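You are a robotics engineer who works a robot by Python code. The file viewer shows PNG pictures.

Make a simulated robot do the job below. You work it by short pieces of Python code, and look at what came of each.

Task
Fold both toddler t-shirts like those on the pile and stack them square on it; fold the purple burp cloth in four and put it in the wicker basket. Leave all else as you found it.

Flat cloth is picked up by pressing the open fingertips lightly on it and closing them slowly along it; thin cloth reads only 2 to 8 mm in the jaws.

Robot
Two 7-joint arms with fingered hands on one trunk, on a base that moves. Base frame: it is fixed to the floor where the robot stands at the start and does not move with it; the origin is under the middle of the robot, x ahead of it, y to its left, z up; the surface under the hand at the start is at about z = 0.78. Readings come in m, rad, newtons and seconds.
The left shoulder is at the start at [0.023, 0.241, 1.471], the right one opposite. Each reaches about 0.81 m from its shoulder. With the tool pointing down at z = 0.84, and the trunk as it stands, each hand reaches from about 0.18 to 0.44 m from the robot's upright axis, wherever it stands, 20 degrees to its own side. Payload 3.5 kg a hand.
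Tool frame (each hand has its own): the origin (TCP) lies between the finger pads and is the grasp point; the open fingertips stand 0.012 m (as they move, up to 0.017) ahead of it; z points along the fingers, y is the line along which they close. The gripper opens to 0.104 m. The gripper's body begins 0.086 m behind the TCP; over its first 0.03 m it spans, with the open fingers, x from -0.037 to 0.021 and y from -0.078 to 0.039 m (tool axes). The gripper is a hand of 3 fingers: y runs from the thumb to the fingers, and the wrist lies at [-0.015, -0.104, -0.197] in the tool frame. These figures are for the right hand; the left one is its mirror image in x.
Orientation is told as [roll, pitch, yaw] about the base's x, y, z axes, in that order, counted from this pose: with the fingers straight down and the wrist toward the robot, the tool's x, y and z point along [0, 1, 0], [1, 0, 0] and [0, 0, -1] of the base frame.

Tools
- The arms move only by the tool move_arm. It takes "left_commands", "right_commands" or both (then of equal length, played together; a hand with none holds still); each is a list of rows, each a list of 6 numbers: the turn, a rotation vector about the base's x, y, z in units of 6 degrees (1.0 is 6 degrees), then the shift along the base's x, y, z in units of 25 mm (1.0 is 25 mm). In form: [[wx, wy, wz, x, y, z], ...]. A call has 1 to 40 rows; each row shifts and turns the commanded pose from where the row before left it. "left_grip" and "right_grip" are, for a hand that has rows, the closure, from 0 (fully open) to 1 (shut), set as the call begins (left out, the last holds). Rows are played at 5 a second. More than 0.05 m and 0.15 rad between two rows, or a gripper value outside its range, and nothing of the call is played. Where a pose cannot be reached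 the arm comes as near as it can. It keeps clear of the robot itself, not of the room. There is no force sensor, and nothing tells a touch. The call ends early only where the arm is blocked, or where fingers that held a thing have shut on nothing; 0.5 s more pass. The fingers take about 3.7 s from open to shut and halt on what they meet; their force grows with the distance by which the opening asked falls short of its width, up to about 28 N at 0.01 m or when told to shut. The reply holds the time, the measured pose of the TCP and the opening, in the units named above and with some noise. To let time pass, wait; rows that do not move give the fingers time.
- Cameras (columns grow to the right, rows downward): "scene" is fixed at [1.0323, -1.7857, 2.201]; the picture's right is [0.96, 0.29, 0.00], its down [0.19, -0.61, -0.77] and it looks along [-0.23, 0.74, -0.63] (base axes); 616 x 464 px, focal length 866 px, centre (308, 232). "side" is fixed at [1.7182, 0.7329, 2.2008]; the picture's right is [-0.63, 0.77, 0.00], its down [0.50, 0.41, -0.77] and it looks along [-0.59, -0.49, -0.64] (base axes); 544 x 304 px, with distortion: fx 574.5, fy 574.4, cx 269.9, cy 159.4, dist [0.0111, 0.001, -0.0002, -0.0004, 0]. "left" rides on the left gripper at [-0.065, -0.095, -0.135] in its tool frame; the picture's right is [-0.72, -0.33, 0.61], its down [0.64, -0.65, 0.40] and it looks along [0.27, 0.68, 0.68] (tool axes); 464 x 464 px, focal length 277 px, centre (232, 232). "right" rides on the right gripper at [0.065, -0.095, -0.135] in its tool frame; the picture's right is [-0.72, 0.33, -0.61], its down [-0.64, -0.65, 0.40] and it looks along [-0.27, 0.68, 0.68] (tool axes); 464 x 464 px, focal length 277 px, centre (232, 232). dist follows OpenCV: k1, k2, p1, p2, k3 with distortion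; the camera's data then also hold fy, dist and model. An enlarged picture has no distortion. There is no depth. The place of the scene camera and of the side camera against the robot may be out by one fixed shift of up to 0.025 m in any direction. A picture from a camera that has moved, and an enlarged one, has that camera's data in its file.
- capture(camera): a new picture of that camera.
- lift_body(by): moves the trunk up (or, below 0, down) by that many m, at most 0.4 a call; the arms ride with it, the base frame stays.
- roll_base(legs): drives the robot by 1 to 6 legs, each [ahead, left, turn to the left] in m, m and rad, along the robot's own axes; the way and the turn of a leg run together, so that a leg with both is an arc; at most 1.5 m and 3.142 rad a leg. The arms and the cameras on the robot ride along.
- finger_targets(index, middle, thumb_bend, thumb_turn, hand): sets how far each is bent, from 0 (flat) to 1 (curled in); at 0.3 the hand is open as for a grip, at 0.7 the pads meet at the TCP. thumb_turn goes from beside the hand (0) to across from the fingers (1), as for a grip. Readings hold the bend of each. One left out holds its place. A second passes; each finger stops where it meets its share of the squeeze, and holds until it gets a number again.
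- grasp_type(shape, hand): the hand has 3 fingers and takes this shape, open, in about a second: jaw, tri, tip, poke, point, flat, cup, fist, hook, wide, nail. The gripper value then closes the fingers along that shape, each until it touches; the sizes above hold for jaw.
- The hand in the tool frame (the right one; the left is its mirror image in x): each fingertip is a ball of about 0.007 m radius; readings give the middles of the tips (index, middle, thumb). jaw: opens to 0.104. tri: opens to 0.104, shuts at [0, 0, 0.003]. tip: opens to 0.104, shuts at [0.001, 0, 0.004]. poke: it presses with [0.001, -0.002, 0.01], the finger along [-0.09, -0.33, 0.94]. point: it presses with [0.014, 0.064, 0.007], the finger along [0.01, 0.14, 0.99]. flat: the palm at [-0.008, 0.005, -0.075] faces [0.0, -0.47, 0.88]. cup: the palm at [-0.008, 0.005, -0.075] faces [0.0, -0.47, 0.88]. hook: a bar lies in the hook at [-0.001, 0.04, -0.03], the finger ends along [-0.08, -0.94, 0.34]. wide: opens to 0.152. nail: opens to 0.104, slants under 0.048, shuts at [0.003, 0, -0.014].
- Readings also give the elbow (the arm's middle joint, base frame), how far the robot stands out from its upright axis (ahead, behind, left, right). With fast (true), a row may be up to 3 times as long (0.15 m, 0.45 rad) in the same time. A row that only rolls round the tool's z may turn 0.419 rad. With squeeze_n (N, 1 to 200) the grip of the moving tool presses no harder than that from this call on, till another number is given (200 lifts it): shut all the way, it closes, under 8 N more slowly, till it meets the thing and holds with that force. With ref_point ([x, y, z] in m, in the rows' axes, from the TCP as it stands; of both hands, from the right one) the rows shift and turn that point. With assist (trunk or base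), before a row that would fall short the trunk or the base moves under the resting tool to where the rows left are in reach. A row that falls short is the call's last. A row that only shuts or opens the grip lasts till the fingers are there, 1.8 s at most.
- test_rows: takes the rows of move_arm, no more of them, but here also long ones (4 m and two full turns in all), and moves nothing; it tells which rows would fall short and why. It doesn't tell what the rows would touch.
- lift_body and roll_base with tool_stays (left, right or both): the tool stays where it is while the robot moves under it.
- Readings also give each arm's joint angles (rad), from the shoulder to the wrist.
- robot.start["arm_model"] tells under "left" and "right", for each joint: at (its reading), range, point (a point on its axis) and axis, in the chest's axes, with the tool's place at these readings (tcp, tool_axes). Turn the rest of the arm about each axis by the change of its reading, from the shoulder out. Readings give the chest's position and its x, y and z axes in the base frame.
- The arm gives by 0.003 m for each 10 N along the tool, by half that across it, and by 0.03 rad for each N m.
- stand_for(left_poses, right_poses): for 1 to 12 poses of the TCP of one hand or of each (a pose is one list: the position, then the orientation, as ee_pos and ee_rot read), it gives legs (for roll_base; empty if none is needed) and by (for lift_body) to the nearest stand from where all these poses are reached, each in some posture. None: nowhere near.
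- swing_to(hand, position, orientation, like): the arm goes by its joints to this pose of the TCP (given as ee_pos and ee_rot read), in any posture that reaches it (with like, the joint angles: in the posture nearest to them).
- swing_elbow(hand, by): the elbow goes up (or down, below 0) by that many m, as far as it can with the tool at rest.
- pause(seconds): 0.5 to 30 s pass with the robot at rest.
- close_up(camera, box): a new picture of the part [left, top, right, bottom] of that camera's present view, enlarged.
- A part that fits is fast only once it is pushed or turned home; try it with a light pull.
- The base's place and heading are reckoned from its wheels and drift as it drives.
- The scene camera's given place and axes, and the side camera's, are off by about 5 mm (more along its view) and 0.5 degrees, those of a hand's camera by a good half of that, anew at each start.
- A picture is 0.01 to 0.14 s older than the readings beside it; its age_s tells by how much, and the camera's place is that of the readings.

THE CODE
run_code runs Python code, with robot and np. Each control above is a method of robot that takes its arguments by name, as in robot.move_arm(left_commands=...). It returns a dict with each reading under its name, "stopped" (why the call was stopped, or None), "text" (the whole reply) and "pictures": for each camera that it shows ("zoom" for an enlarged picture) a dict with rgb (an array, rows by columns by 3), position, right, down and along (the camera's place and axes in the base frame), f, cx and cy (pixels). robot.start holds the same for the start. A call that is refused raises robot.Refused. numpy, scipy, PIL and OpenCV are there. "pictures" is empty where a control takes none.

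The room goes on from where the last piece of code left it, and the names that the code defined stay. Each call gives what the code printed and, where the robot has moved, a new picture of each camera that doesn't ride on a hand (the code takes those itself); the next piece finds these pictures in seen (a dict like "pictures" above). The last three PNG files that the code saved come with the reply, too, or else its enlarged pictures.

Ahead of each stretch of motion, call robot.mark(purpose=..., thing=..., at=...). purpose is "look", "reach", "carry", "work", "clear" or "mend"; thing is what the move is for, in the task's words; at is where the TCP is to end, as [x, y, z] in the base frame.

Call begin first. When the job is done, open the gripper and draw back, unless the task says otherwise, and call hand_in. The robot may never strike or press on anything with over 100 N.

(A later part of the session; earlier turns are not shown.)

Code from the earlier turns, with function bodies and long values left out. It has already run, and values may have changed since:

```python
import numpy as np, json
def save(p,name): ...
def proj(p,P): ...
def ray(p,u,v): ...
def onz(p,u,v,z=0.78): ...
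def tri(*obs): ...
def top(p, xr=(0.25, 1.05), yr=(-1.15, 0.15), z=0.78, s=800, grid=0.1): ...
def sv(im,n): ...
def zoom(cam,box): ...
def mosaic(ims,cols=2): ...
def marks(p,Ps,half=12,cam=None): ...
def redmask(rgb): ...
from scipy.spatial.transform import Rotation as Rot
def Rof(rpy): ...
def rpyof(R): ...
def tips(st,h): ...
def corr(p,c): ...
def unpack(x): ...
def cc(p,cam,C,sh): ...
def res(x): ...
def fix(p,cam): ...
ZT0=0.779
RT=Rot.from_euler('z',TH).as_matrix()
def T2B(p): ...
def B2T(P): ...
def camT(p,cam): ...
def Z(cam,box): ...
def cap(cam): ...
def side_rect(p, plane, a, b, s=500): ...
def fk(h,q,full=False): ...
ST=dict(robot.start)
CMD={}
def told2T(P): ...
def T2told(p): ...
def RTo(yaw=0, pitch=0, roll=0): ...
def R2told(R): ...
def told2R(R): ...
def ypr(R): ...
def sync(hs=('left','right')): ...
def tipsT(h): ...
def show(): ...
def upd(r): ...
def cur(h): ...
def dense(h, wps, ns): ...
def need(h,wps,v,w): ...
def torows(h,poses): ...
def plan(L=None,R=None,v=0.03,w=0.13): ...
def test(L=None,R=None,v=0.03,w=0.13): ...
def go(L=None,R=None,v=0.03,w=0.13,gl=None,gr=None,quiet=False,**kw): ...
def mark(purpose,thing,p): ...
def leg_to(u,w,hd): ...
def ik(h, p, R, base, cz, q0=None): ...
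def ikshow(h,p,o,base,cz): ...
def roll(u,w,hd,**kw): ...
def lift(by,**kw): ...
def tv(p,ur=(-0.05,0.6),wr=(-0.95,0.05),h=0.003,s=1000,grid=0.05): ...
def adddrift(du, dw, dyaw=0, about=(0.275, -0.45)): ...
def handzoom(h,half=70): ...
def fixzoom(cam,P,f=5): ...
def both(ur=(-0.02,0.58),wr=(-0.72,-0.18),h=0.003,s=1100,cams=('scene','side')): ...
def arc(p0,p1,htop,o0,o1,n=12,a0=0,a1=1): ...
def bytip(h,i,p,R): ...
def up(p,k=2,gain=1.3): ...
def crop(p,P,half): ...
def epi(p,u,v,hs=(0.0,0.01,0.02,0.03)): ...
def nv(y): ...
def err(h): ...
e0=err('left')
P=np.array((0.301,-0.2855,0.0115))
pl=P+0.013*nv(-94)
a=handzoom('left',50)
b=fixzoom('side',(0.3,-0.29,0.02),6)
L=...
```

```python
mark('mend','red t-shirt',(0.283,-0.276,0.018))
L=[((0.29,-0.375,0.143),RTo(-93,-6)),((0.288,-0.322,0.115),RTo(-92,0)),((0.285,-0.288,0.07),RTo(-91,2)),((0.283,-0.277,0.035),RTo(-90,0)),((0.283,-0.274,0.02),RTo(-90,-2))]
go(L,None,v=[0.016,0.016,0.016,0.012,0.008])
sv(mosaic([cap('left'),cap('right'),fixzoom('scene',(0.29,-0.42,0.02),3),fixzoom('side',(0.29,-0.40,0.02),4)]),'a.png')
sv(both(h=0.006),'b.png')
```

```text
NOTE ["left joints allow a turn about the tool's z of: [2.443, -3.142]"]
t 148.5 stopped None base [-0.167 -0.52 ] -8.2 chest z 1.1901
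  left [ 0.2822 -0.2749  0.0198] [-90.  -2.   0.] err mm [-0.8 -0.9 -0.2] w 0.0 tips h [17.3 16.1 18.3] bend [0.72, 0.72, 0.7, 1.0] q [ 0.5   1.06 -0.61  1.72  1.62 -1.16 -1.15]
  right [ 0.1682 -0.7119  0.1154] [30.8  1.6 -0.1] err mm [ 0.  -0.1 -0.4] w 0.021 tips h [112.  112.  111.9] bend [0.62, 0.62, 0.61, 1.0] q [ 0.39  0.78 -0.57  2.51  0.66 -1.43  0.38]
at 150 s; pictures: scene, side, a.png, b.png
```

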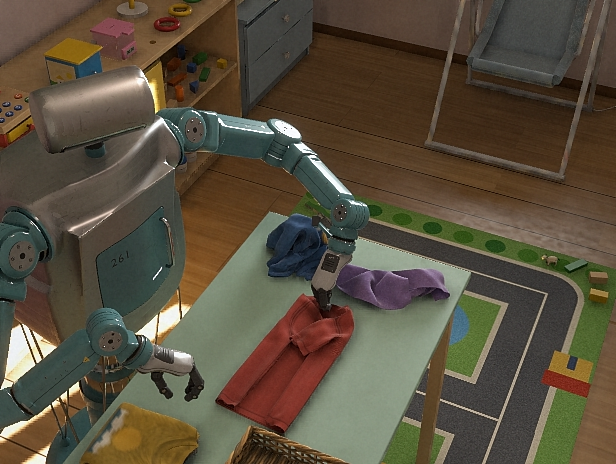

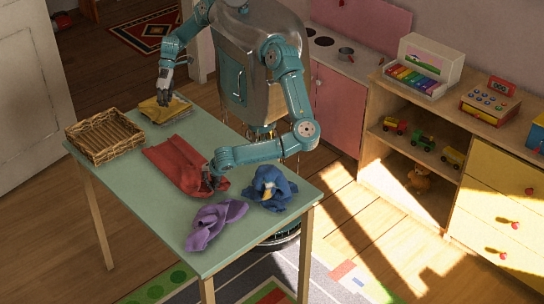

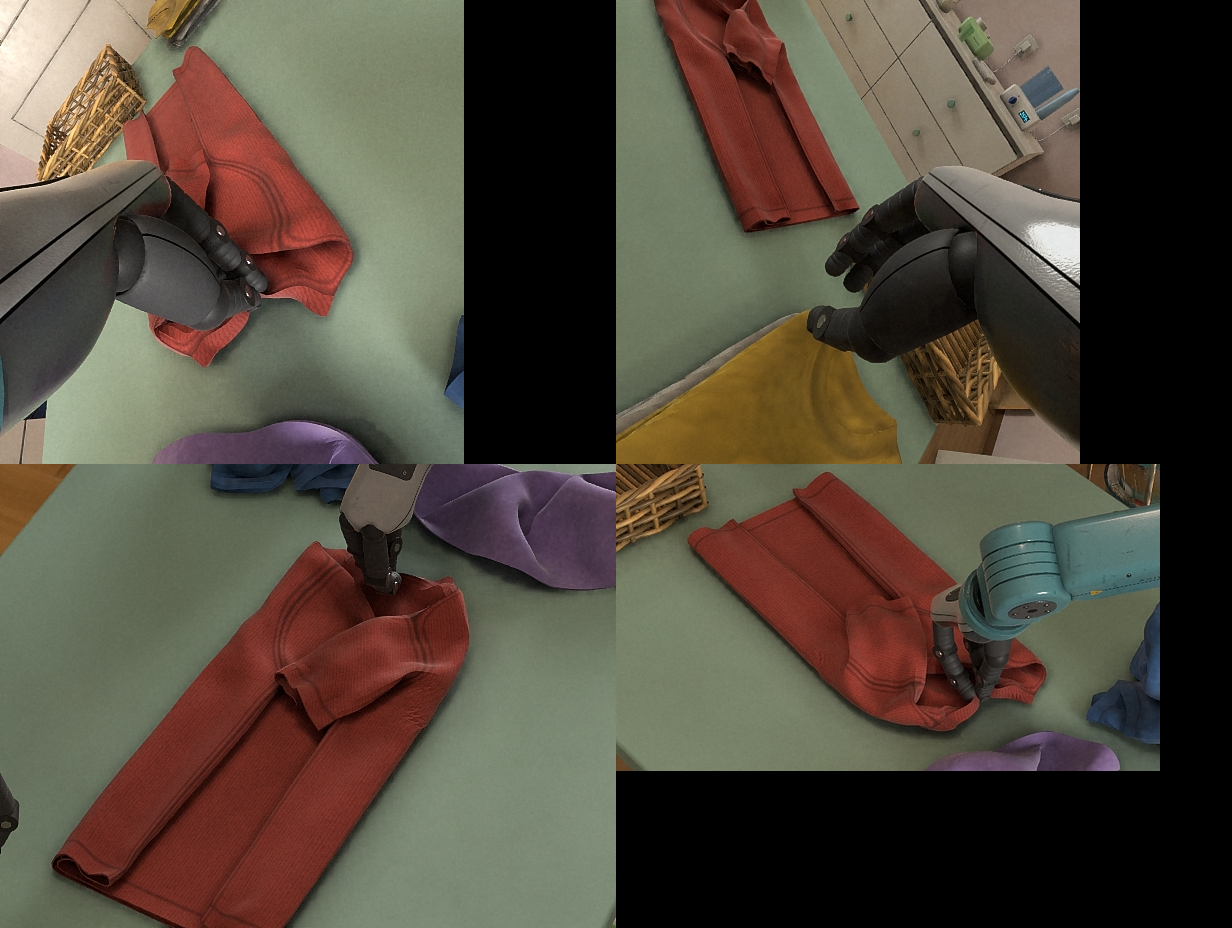

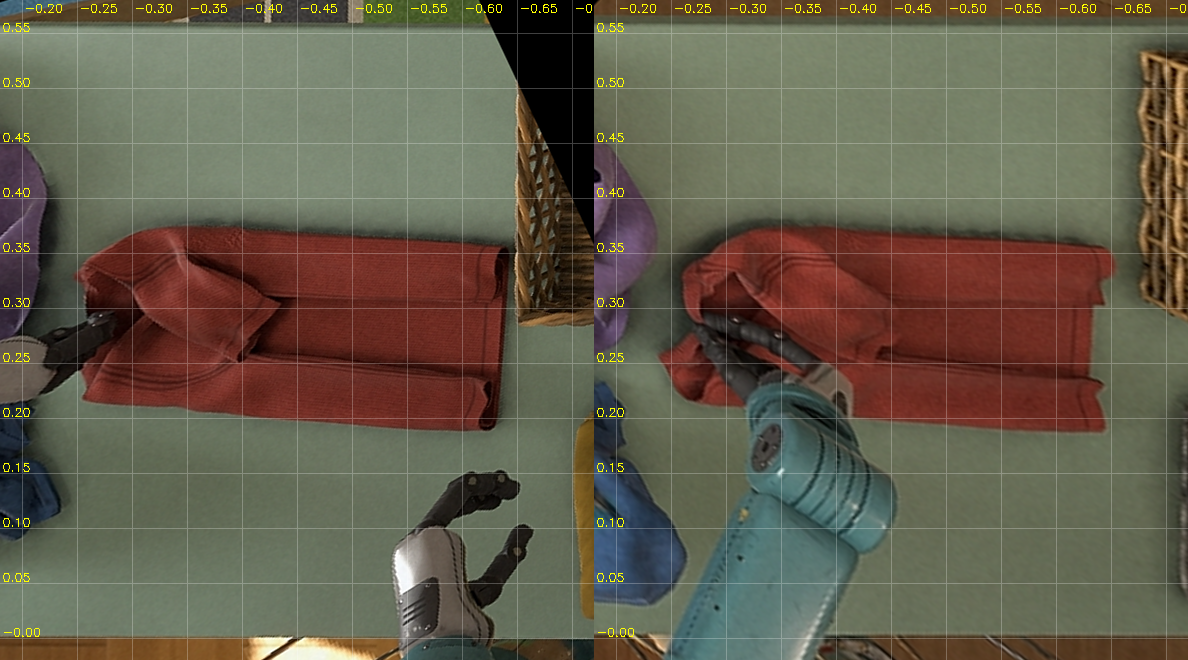

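```python
L=[((0.295,-0.268,0.024),RTo(-93,-2)),((0.306,-0.258,0.02),RTo(-95,-3))]
go(L,None,v=0.006,quiet=True)
a=fixzoom('side',(0.3,-0.3,0.02),6)
mark('clear','red t-shirt',(0.30,-0.26,0.09))
go([((0.306,-0.254,0.024),RTo(-95,-3)),((0.306,-0.25,0.028),RTo(-95,-3)),((0.305,-0.245,0.06),RTo(-92,-2)),((0.305,-0.27,0.10),RTo(-85,0))],None,v=[0.002,0.002,0.01,0.015],gl=0.78)
sv(mosaic([cap('left'),a,fixzoom('scene',(0.29,-0.33,0.02),5),fixzoom('side',(0.29,-0.33,0.02),6)]),'a.png')
sv(both(h=0.006),'b.png')
```

```text
NOTE ["left joints allow a turn about the tool's z of: [2.269, -3.491]"]
NOTE ["left joints allow a turn about the tool's z of: [2.443, -2.269]"]
t 155.0 stopped None base [-0.167 -0.52 ] -8.2 chest z 1.1901
  left [ 0.3035 -0.271   0.1002] [-84.9  -0.5   0.1] err mm [-1.5 -1.   0.2] w 0.0242 tips h [95.5 97.  97.5] bend [0.61, 0.61, 0.61, 1.0] q [ 0.61  1.13 -0.53  1.79  1.7  -1.25 -0.99]
  right [ 0.1682 -0.7119  0.1154] [30.8  1.6 -0.1] err mm [ 0.  -0.1 -0.4] w 0.021 tips h [112.  112.  111.9] bend [0.62, 0.62, 0.61, 1.0] q [ 0.39  0.78 -0.57  2.51  0.66 -1.43  0.38]
at 155 s; pictures: scene, side, a.png, b.png
```

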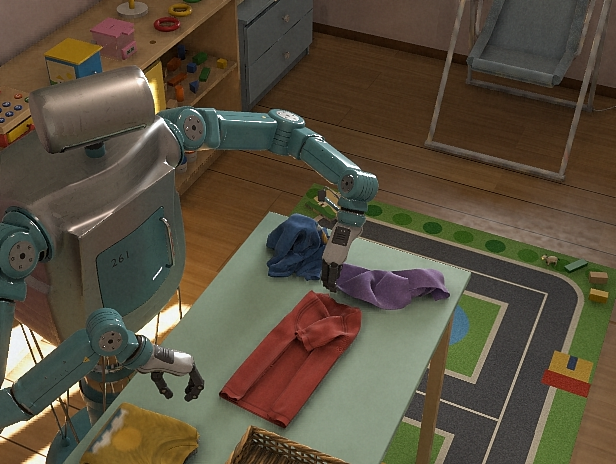

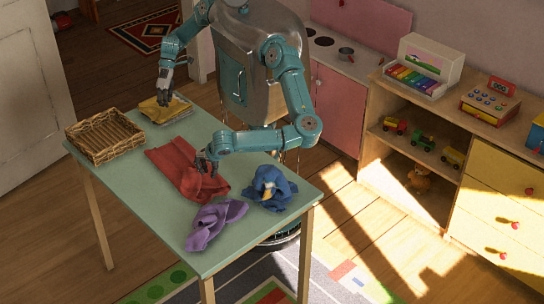

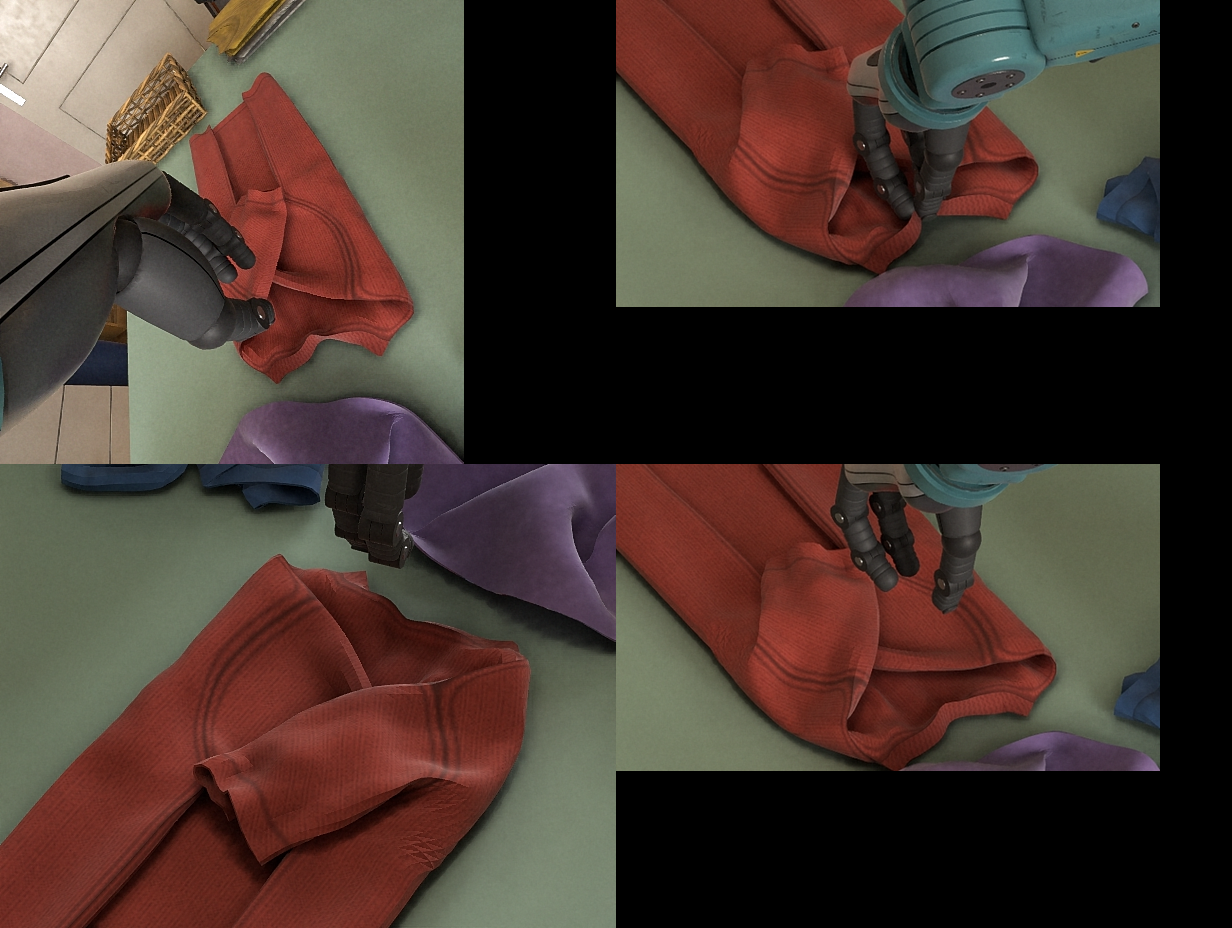

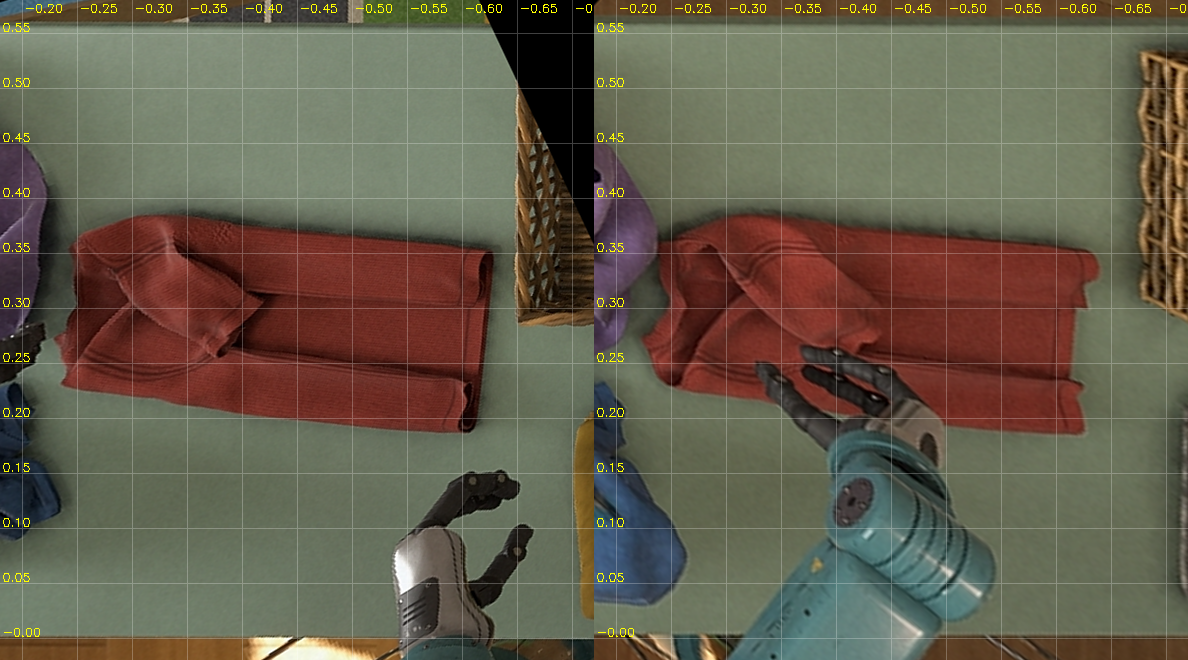

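```python
def rebase(h):
    CMD[h]=(np.array(ST[h+'_ee_pos'],float),CMD[h][1])
rebase('left')
mark('mend','red t-shirt',(0.296,-0.262,0.013))
L=[((0.298,-0.262,0.075),RTo(-30,1)),((0.295,-0.261,0.045),RTo(-7,3)),((0.295,-0.261,0.02),RTo(-7,3)),((0.295,-0.261,0.0135),RTo(-7,3))]
t=test(L,None)
go(L,None,v=[0.012,0.012,0.008,0.003],gl=0.74)
sv(mosaic([cap('left'),fixzoom('side',(0.3,-0.29,0.02),6),fixzoom('scene',(0.3,-0.29,0.02),6)]),'a.png')
print(tipsT('left'))
```

```text
TEST 14 every row is in reach
left fingertips at the last pose, as now bent (base frame): [[0.675, -0.375, 0.789], [0.679, -0.358, 0.789], [0.64, -0.359, 0.788]]
NOTE ["left joints allow a turn about the tool's z of: [3.84, -1.92]"]
t 159.2 stopped None base [-0.167 -0.52 ] -8.2 chest z 1.1903
  left [ 0.2955 -0.2608  0.0154] [-6.8  2.9 -0.1] err mm [0.5 0.2 1.9] w 0.0273 tips h [12.8 12.3 10.9] bend [0.6, 0.6, 0.59, 1.0] q [ 0.08  1.08 -0.44  2.16  0.33 -0.99  0.94]
  right [ 0.1679 -0.7119  0.1155] [30.8  1.6 -0.1] err mm [-0.3 -0.1 -0.3] w 0.021 tips h [112.1 112.1 112. ] bend [0.62, 0.62, 0.61, 1.0] q [ 0.39  0.78 -0.57  2.51  0.66 -1.43  0.38]
[[ 0.31622435 -0.26937653  0.01280793]
 [ 0.31673806 -0.25171444  0.01229173]
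 [ 0.27426304 -0.25844392  0.0109037 ]]
at 159 s; pictures: scene, side, a.png
```

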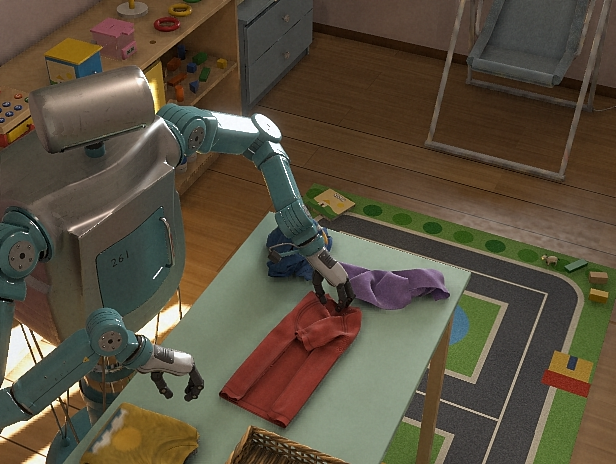

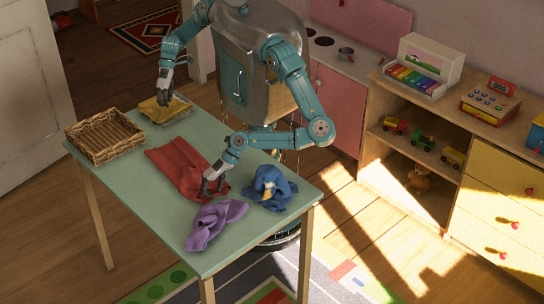

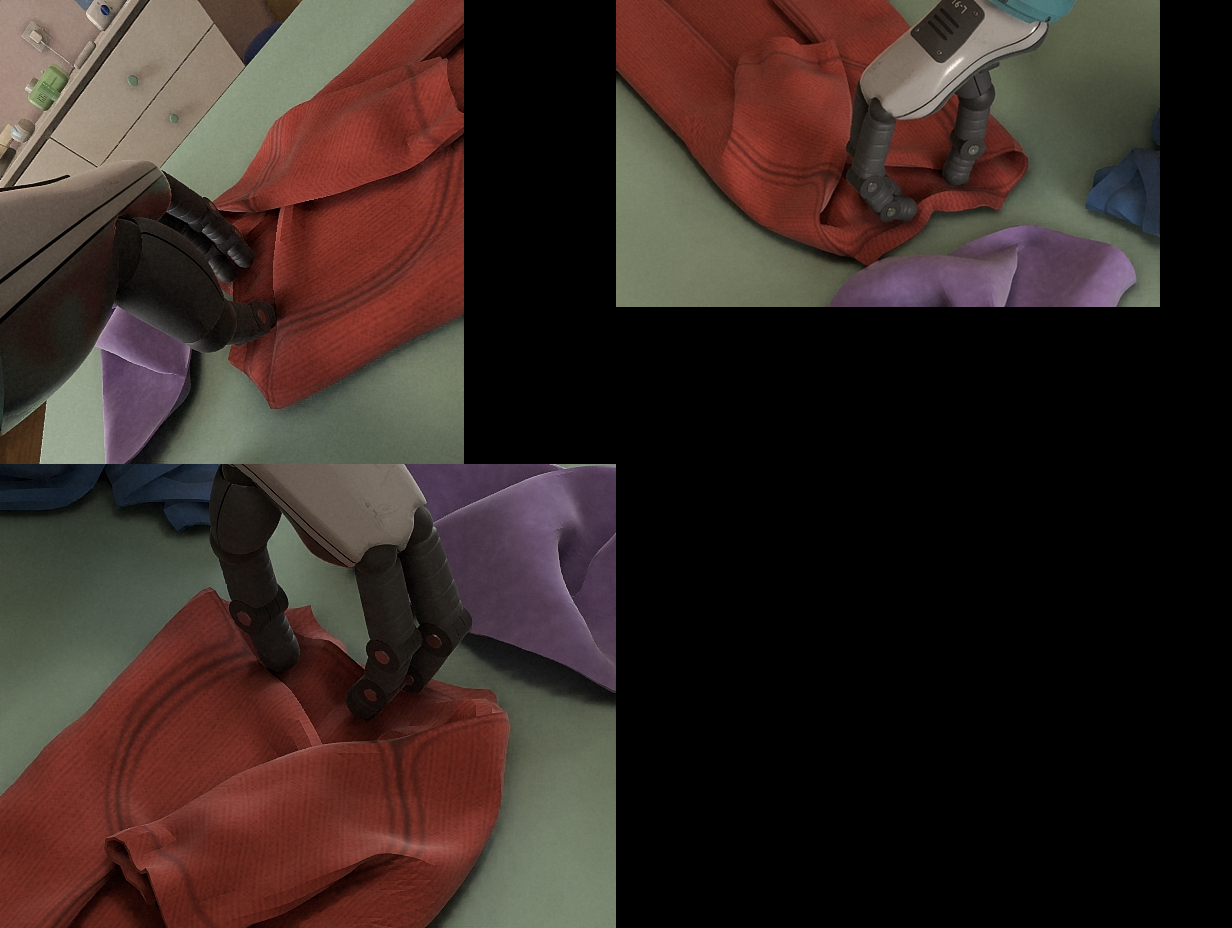

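```python
p=np.array((0.295,-0.261,0.0135))+0.027*nv(-7)
go([(p,RTo(-7,1.3)),(p,RTo(-7,1.3))],None,v=0.0027,gl=0.19)
sv(mosaic([cap('left'),fixzoom('side',(0.3,-0.29,0.02),6),fixzoom('scene',(0.3,-0.29,0.02),6)]),'a.png')
sv(both(h=0.006),'b.png')
print(tipsT('left'))
```

```text
NOTE ["left joints allow a turn about the tool's z of: [3.665, -3.84]"]
t 161.7 stopped None base [-0.167 -0.52 ] -8.2 chest z 1.1902
  left [ 0.3216 -0.2641  0.0144] [-6.8  1.2 -0.2] err mm [-0.1  0.2  0.9] w 0.0787 tips h [11.  11.5 10.1] bend [0.41, 0.43, 0.37, 0.99] q [ 0.21  1.02 -0.49  2.06  0.42 -1.03  0.84]
  right [ 0.1679 -0.7119  0.1155] [30.8  1.6 -0.1] err mm [-0.3 -0.1 -0.3] w 0.021 tips h [112.1 112.1 112. ] bend [0.62, 0.62, 0.61, 1.0] q [ 0.39  0.78 -0.57  2.51  0.66 -1.43  0.38]
[[ 0.36599127 -0.27549776  0.01097663]
 [ 0.3647217  -0.25812358  0.01153879]
 [ 0.27166655 -0.25823268  0.01014281]]
at 162 s; pictures: scene, side, a.png, b.png
```

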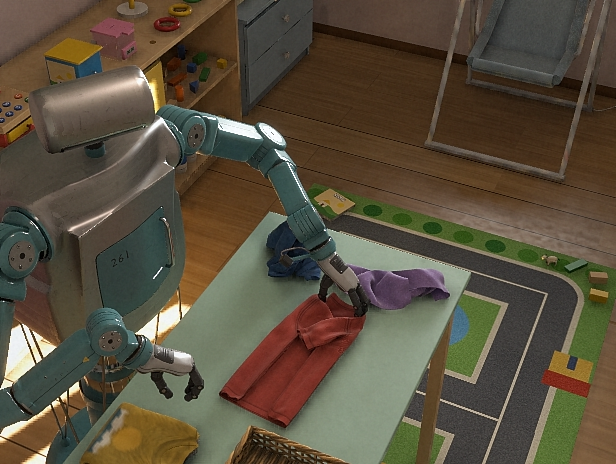

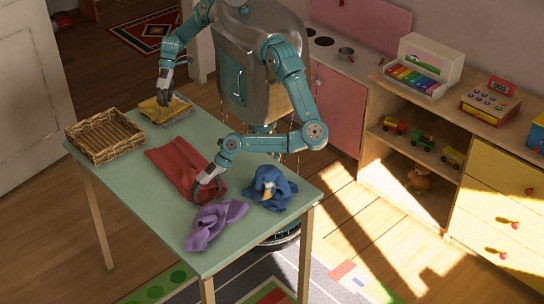

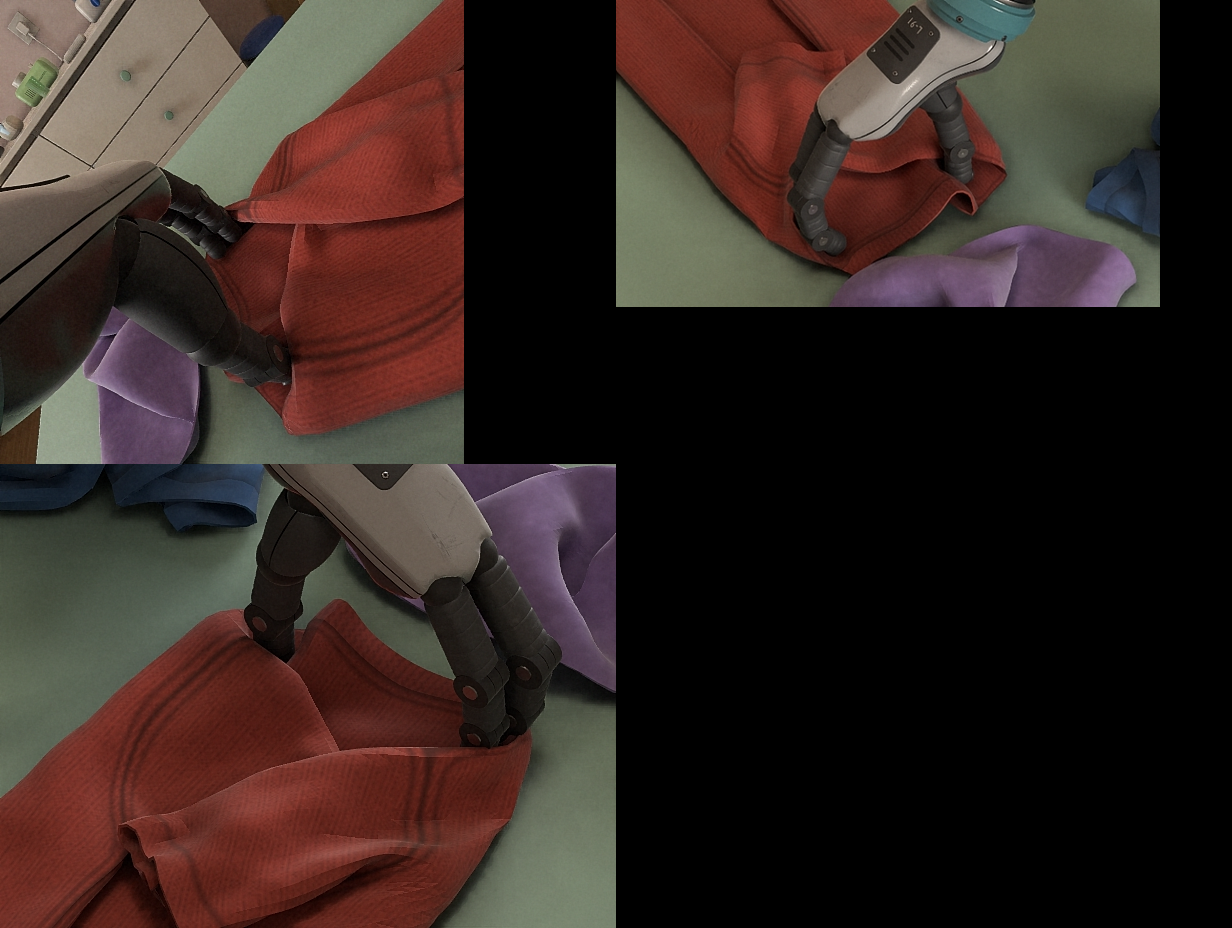

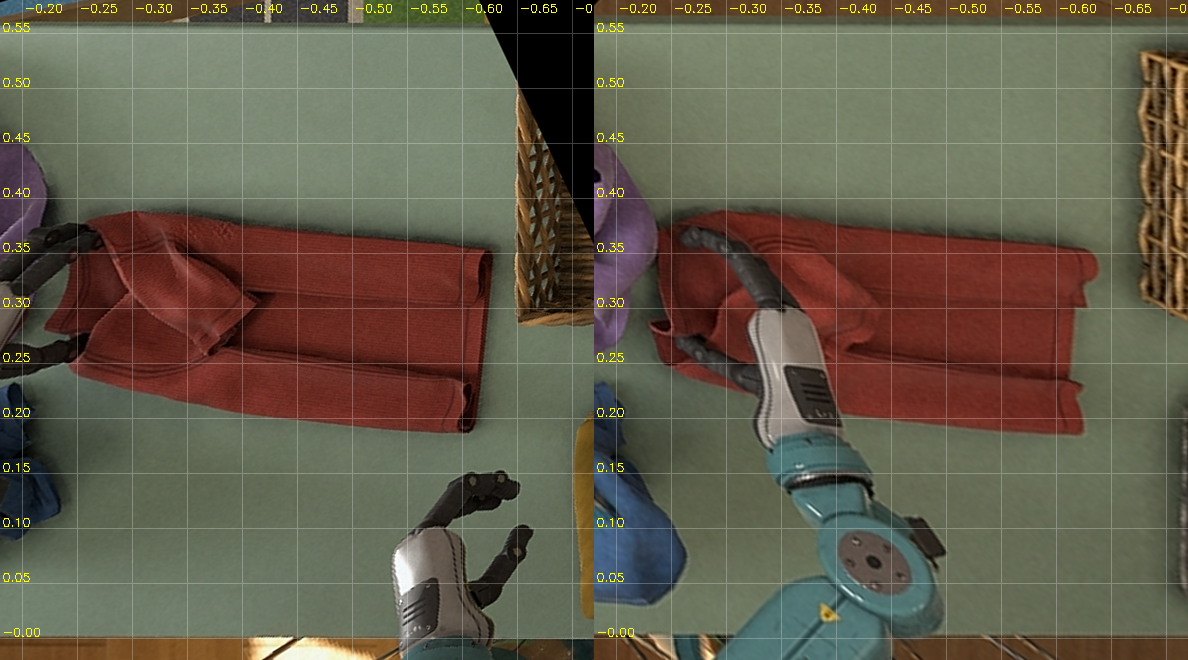

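```python
p2=p-0.0135*nv(-7); p2[2]=0.013
go([(p+[0,0,-0.0005],RTo(-7,-0.3)),(p2,RTo(-7,-0.3)),(p2,RTo(-7,-0.3)),(p2,RTo(-7,-0.3)),(p2,RTo(-7,-0.3))],None,v=0.0027,gl=0.0)
sv(mosaic([cap('left'),fixzoom('side',(0.3,-0.29,0.02),6),fixzoom('scene',(0.3,-0.29,0.02),6)]),'a.png')
sv(both(h=0.006),'b.png')
print(tipsT('left'))
```

```text
NOTE ["left joints allow a turn about the tool's z of: [3.665, -1.222]"]
t 164.0 stopped None base [-0.167 -0.52 ] -8.2 chest z 1.1902
  left [ 0.3095 -0.2621  0.0138] [-6.9 -0.  -0.1] err mm [1.1 0.5 0.8] w 0.0946 tips h [10.2  9.6 12.9] bend [0.32, 0.3, 0.35, 0.97] q [ 0.18  1.04 -0.48  2.09  0.43 -1.04  0.86]
  right [ 0.1681 -0.7119  0.1155] [30.8  1.6 -0.1] err mm [-0.1 -0.1 -0.3] w 0.021 tips h [112.1 112.1 112. ] bend [0.62, 0.62, 0.61, 1.0] q [ 0.39  0.78 -0.57  2.51  0.66 -1.43  0.38]
[[ 0.36717964 -0.27547526  0.01021261]
 [ 0.37027371 -0.2582232   0.00957761]
 [ 0.25093799 -0.25466059  0.0128992 ]]
at 167 s; pictures: scene, side, a.png, b.png
```

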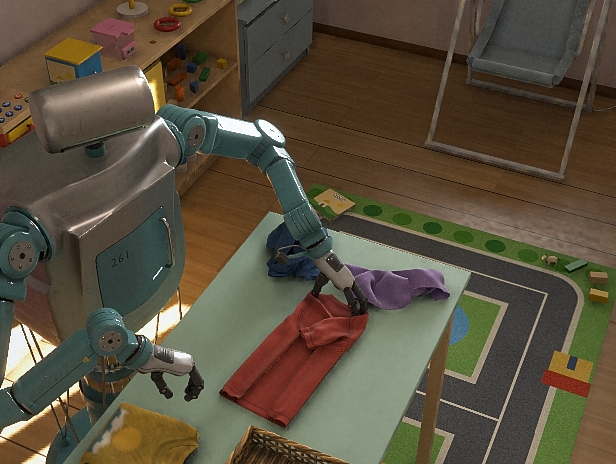

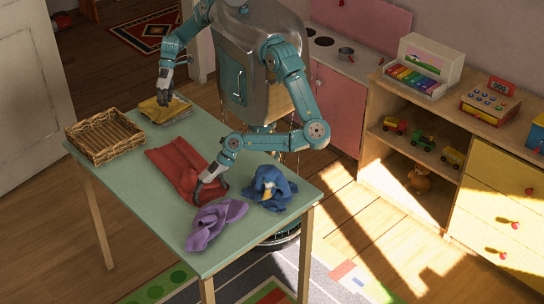

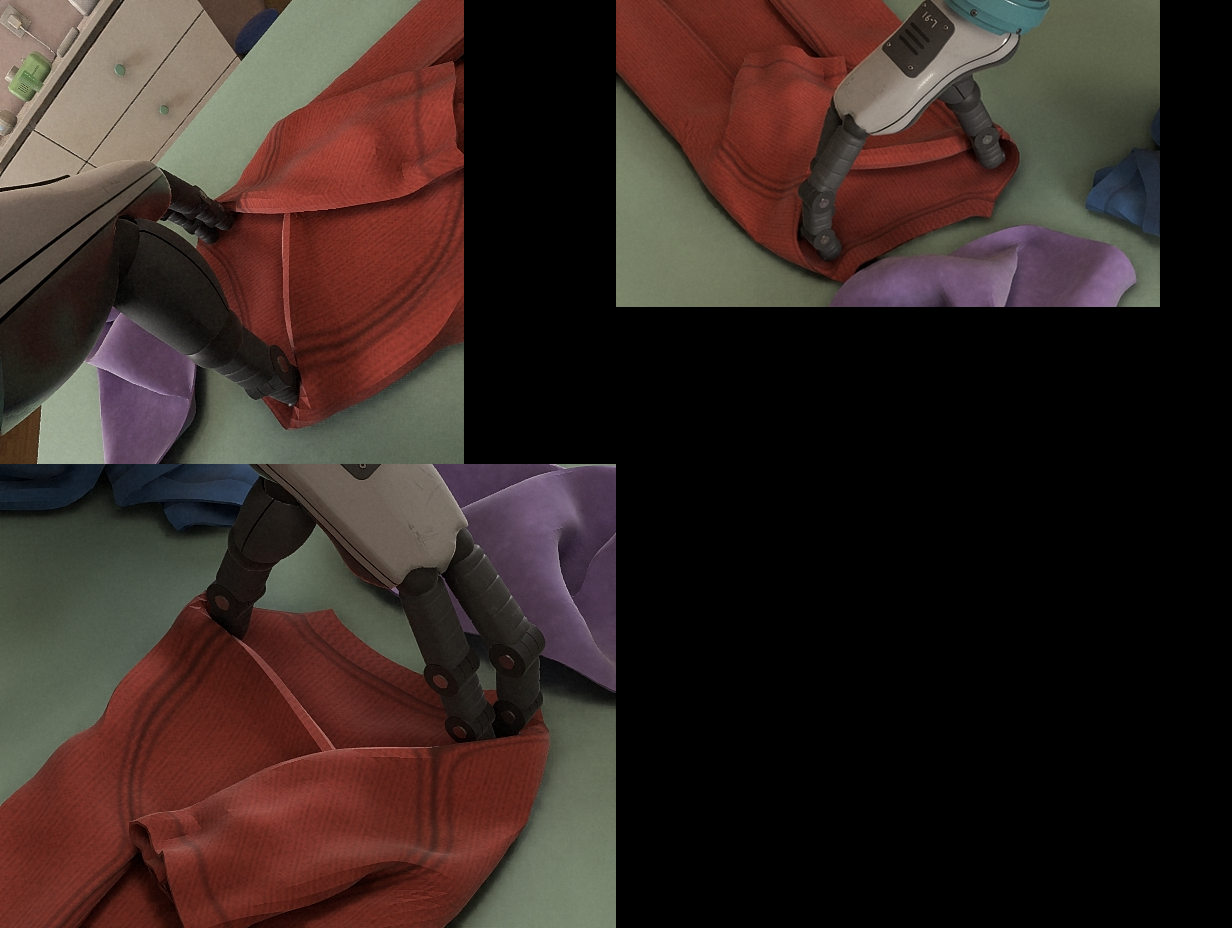

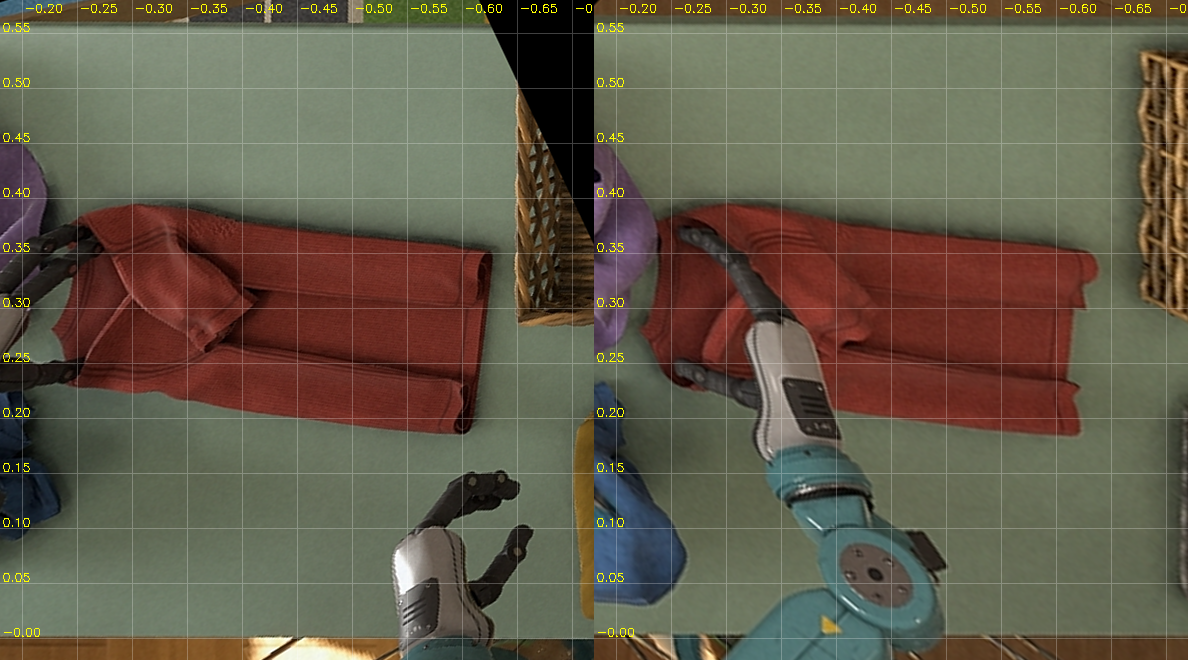

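```python
mark('work','red t-shirt',(0.322,-0.352,0.028))
go([(p2+[0,0.003,0.02],RTo(-7,0)),(p2+[0,0.003,0.05],RTo(-7,0))],None,v=0.01,gl=0.05,quiet=True)
go([((0.318,-0.31,0.085),RTo(-25,0)),((0.322,-0.352,0.075),RTo(-45,0)),((0.322,-0.352,0.029),RTo(-45,0)),((0.322,-0.352,0.06),RTo(-45,0)),((0.325,-0.42,0.09),RTo(-55,0))],None,v=[0.009,0.009,0.008,0.012,0.02],gl=0.7)
sv(both(h=0.006),'b.png')
sv(mosaic([cap('left'),cap('right'),fixzoom('scene',(0.3,-0.33,0.02),5),fixzoom('scene',(0.27,-0.6,0.01),5)]),'a.png')
def reach(h,p,R,base,cz):
    Rb=Rot.from_euler('z',base[2],degrees=True).as_matrix(); s=1 if h=='left' else -1
    sh=np.array([base[0],base[1],cz-ZT0])+Rb@np.array([0.02,0.2405*s,0])
    wr=np.array(p)+R@np.array([0.015*s,-0.104,-0.197]); return np.linalg.norm(wr-sh)
PL=[((0.338,-0.60,0.013),(-65,0)),((0.36,-0.43,0.16),(-75,10)),((0.378,-0.272,0.04),(-80,22))]
PR=[((0.207,-0.588,0.013),(55,0)),((0.225,-0.415,0.16),(55,0)),((0.245,-0.255,0.04),(55,-5))]
for b in[(-0.167,-0.52,-8.2),(-0.167,-0.46,-8.2),(-0.167,-0.44,0),(-0.167,-0.42,-8),(-0.167,-0.40,-15)]:
    print(b,[round(reach('left',p,RTo(*o),b,1.19),3) for p,o in PL],[round(reach('right',p,RTo(*o),b,1.19),3) for p,o in PR])
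```

```text
NOTE ["left joints allow a turn about the tool's z of: [3.84, -1.047]"]
NOTE ["left joints allow a turn about the tool's z of: [3.142, -1.396]"]
t 174.3 stopped None base [-0.167 -0.52 ] -8.2 chest z 1.1902
  left [ 0.3255 -0.419   0.0892] [-54.9  -0.3   0.1] err mm [ 0.5  1.  -0.8] w 0.0309 tips h [84.8 85.  86.1] bend [0.57, 0.58, 0.58, 1.0] q [ 0.72  0.79 -0.73  1.99  0.98 -1.18  0.02]
  right [ 0.1682 -0.7119  0.1155] [30.8  1.6 -0.1] err mm [ 0.  -0.1 -0.3] w 0.021 tips h [112.1 112.1 112. ] bend [0.62, 0.62, 0.61, 1.0] q [ 0.39  0.78 -0.57  2.51  0.66 -1.43  0.38]
(-0.167, -0.52, -8.2) [np.float64(0.513), np.float64(0.458), np.float64(0.558)] [np.float64(0.404), np.float64(0.442), np.float64(0.601)]
(-0.167, -0.46, -8.2) [np.float64(0.541), np.float64(0.463), np.float64(0.542)] [np.float64(0.396), np.float64(0.411), np.float64(0.56)]
(-0.167, -0.44, 0) [np.float64(0.581), np.float64(0.501), np.float64(0.567)] [np.float64(0.367), np.float64(0.371), np.float64(0.523)]
(-0.167, -0.42, -8) [np.float64(0.563), np.float64(0.472), np.float64(0.535)] [np.float64(0.396), np.float64(0.393), np.float64(0.534)]
(-0.167, -0.4, -15) [np.float64(0.549), np.float64(0.448), np.float64(0.508)] [np.float64(0.423), np.float64(0.412), np.float64(0.542)]
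at 174 s; pictures: scene, side, b.png, a.png
```

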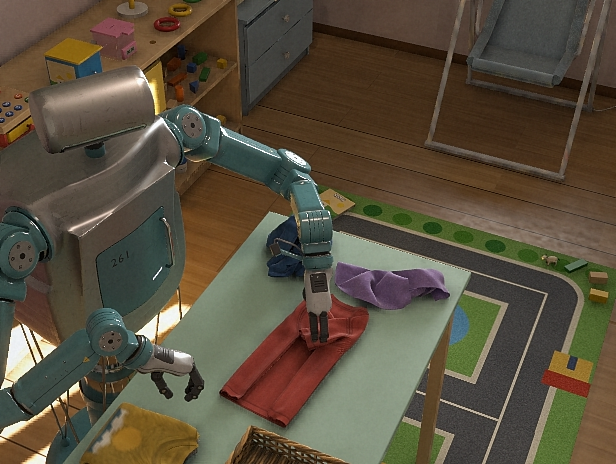

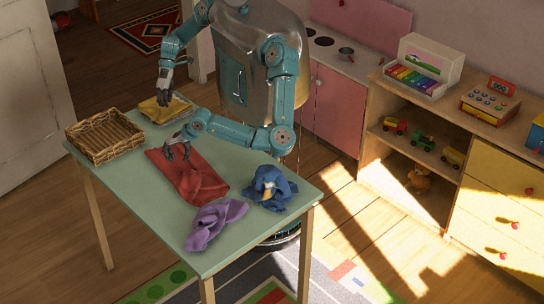

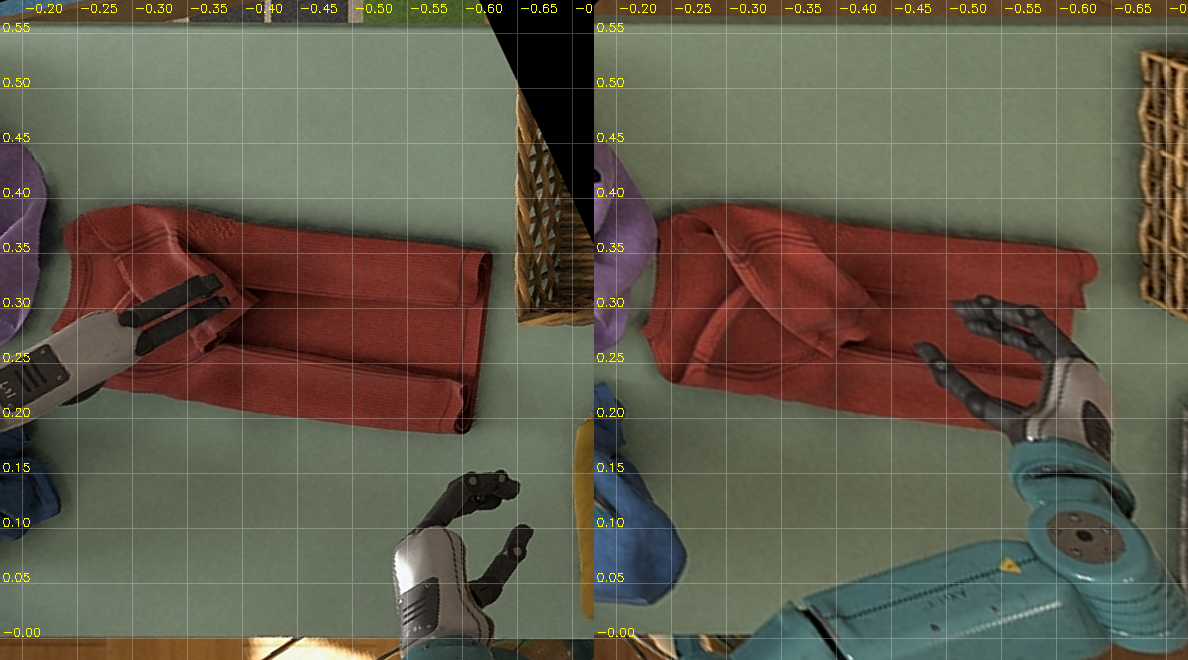

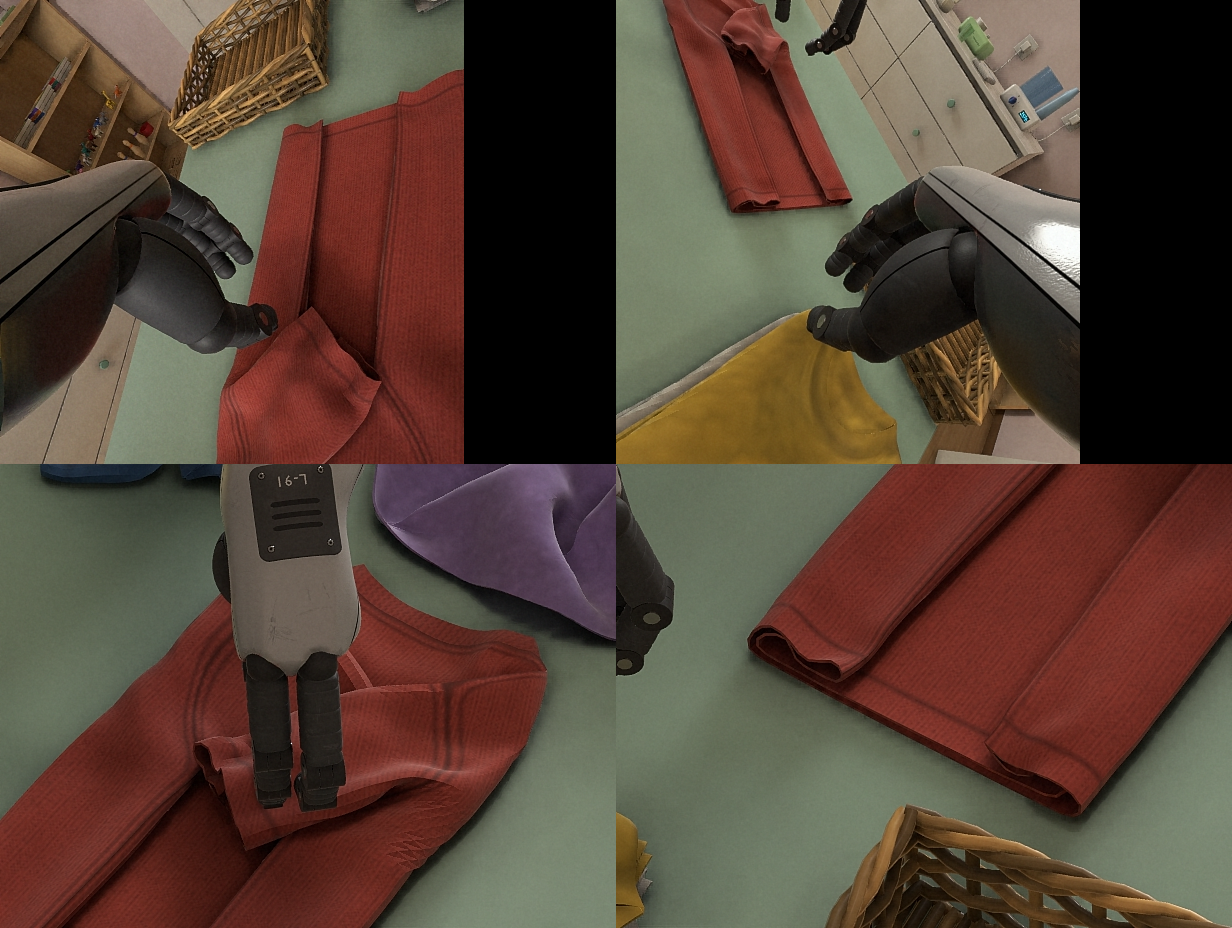

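```python
mark('reach','red t-shirt',(0.3365,-0.611,0.05))
r=roll(-0.172,-0.415,-13)
L=[((0.335,-0.58,0.08),RTo(-78,-3)),((0.3365,-0.611,0.05),RTo(-80,-4))]
R=[((0.19,-0.60,0.08),RTo(50,4)),((0.196,-0.597,0.05),RTo(55,5))]
t=test(L+[((0.3365,-0.611,0.013),RTo(-80,-4)),((0.36,-0.43,0.16),RTo(-80,8)),((0.378,-0.272,0.04),RTo(-85,22))],R+[((0.196,-0.597,0.013),RTo(55,5)),((0.225,-0.415,0.16),RTo(58,0)),((0.245,-0.255,0.04),RTo(60,-10))])
cl=cap('left');cr=cap('right')
sv(np.hstack([tv(x,(0.1,0.45),(-0.72,-0.42),0.006,1300) for x in(cl,cr,fixzoom('scene',(0.27,-0.57,0),3))]),'b.png')
```

```text
t 175.8 stopped None base [-0.17  -0.416] -13.0 chest z 1.1902
  left [ 0.3271 -0.3561  0.089 ] [-59.6  -0.2   0. ] err mm [0. 0. 0.] w 0.0309 tips h [84.6 84.8 85.9] bend [0.57, 0.58, 0.58, 1.0] q [ 0.72  0.79 -0.73  1.99  0.98 -1.18  0.02]
  right [ 0.1463 -0.6351  0.1157] [26.   1.6 -0.1] err mm [0. 0. 0.] w 0.021 tips h [112.3 112.3 112.2] bend [0.62, 0.62, 0.61, 1.0] q [ 0.39  0.78 -0.57  2.51  0.66 -1.43  0.38]
TEST 27 every row is in reach
left fingertips at the last pose, as now bent (base frame): [[0.732, -0.411, 0.825], [0.749, -0.411, 0.825], [0.74, -0.368, 0.808]]
right fingertips at the last pose, as now bent (base frame): [[0.615, -0.335, 0.812], [0.628, -0.347, 0.812], [0.597, -0.368, 0.819]]
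at 176 s; pictures: scene, side, b.png
```

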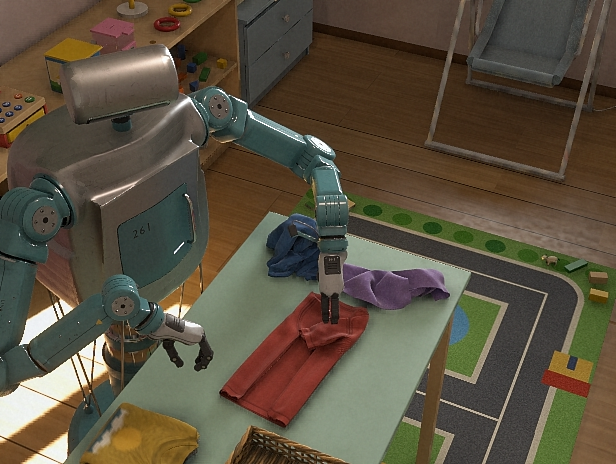

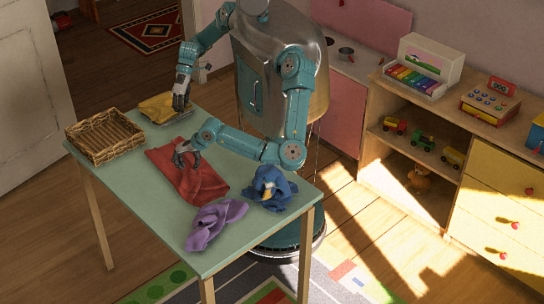

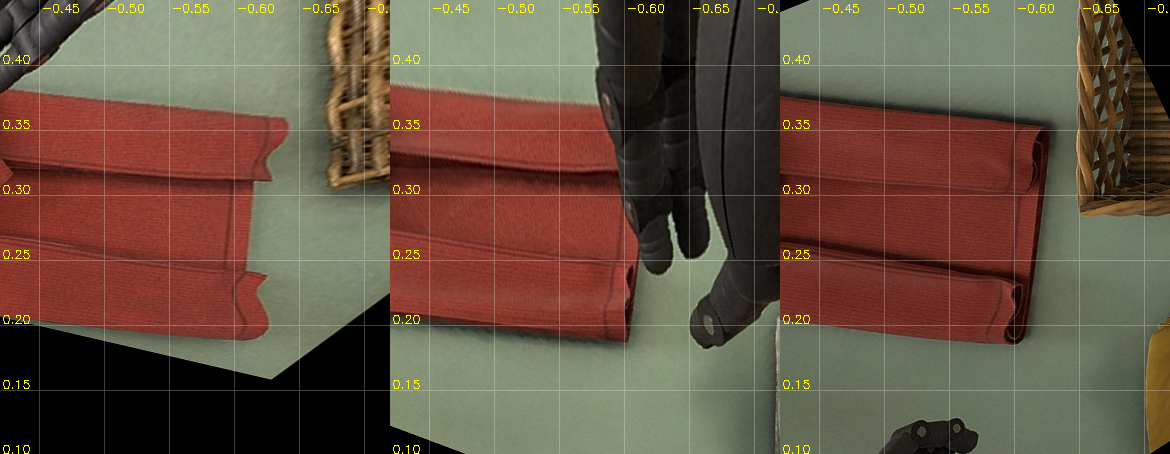

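```python
PLh=np.array((0.3375,-0.609,0.0125));PRh=np.array((0.197,-0.594,0.0125))
L=[((0.335,-0.575,0.08),RTo(-78,-3)),(PLh+[0,0,0.035],RTo(-80,-4))]
R=[((0.185,-0.603,0.085),RTo(48,4)),(PRh+[0,0,0.035],RTo(55,5))]
go(L,R,v=[0.03,0.016],gl=0.71,gr=0.66)
rebase('left');rebase('right')
go([(PLh+[0,0,0.008],RTo(-80,-4)),(PLh,RTo(-80,-4))],[(PRh+[0,0,0.008],RTo(55,5)),(PRh,RTo(55,5))],v=[0.009,0.003])
sv(mosaic([handzoom('left',60),handzoom('right',60),fixzoom('scene',(0.27,-0.6,0.04),4),fixzoom('side',(0.27,-0.6,0.06),4)]),'a.png')
```

```text
NOTE ["left joints allow a turn about the tool's z of: [0.524, -1.745]", "right joints allow a turn about the tool's z of: [1.92, -2.094]"]
t 178.5 stopped None base [-0.17  -0.415] -13.0 chest z 1.1902
  left [ 0.3375 -0.6085  0.048 ] [-80.1  -4.1   0. ] err mm [0.  0.5 0.5] w 0.0301 tips h [42.9 42.9 46.5] bend [0.58, 0.58, 0.58, 1.0] q [ 1.08 -0.01 -1.01  1.09  0.94 -1.14 -0.34]
  right [ 0.1975 -0.5937  0.0476] [55.2  5.1  0. ] err mm [0.5 0.3 0.1] w 0.034 tips h [45.8 45.7 43.2] bend [0.56, 0.57, 0.57, 1.0] q [ 0.53  0.68 -0.75  2.07  0.99 -1.11 -0.3 ]
NOTE ["left joints allow a turn about the tool's z of: [0.349, -1.745]", "right joints allow a turn about the tool's z of: [1.745, -2.269]"]
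t 180.4 stopped None base [-0.17  -0.415] -13.0 chest z 1.1905
  left [ 0.3377 -0.6101  0.0147] [-80.   -3.9   0.1] err mm [ 0.2 -1.1  2.2] w 0.0302 tips h [ 9.7  9.7 13.9] bend [0.59, 0.58, 0.58, 1.0] q [ 1.06 -0.03 -1.06  0.99  0.96 -1.03 -0.39]
  right [ 0.1967 -0.5939  0.0154] [55.1  5.1 -0.1] err mm [-0.3  0.1  2.9] w 0.0351 tips h [13.6 13.5 10.6] bend [0.56, 0.57, 0.56, 1.0] q [ 0.49  0.66 -0.78  1.99  0.96 -1.03 -0.36]
at 180 s; pictures: scene, side, a.png
```

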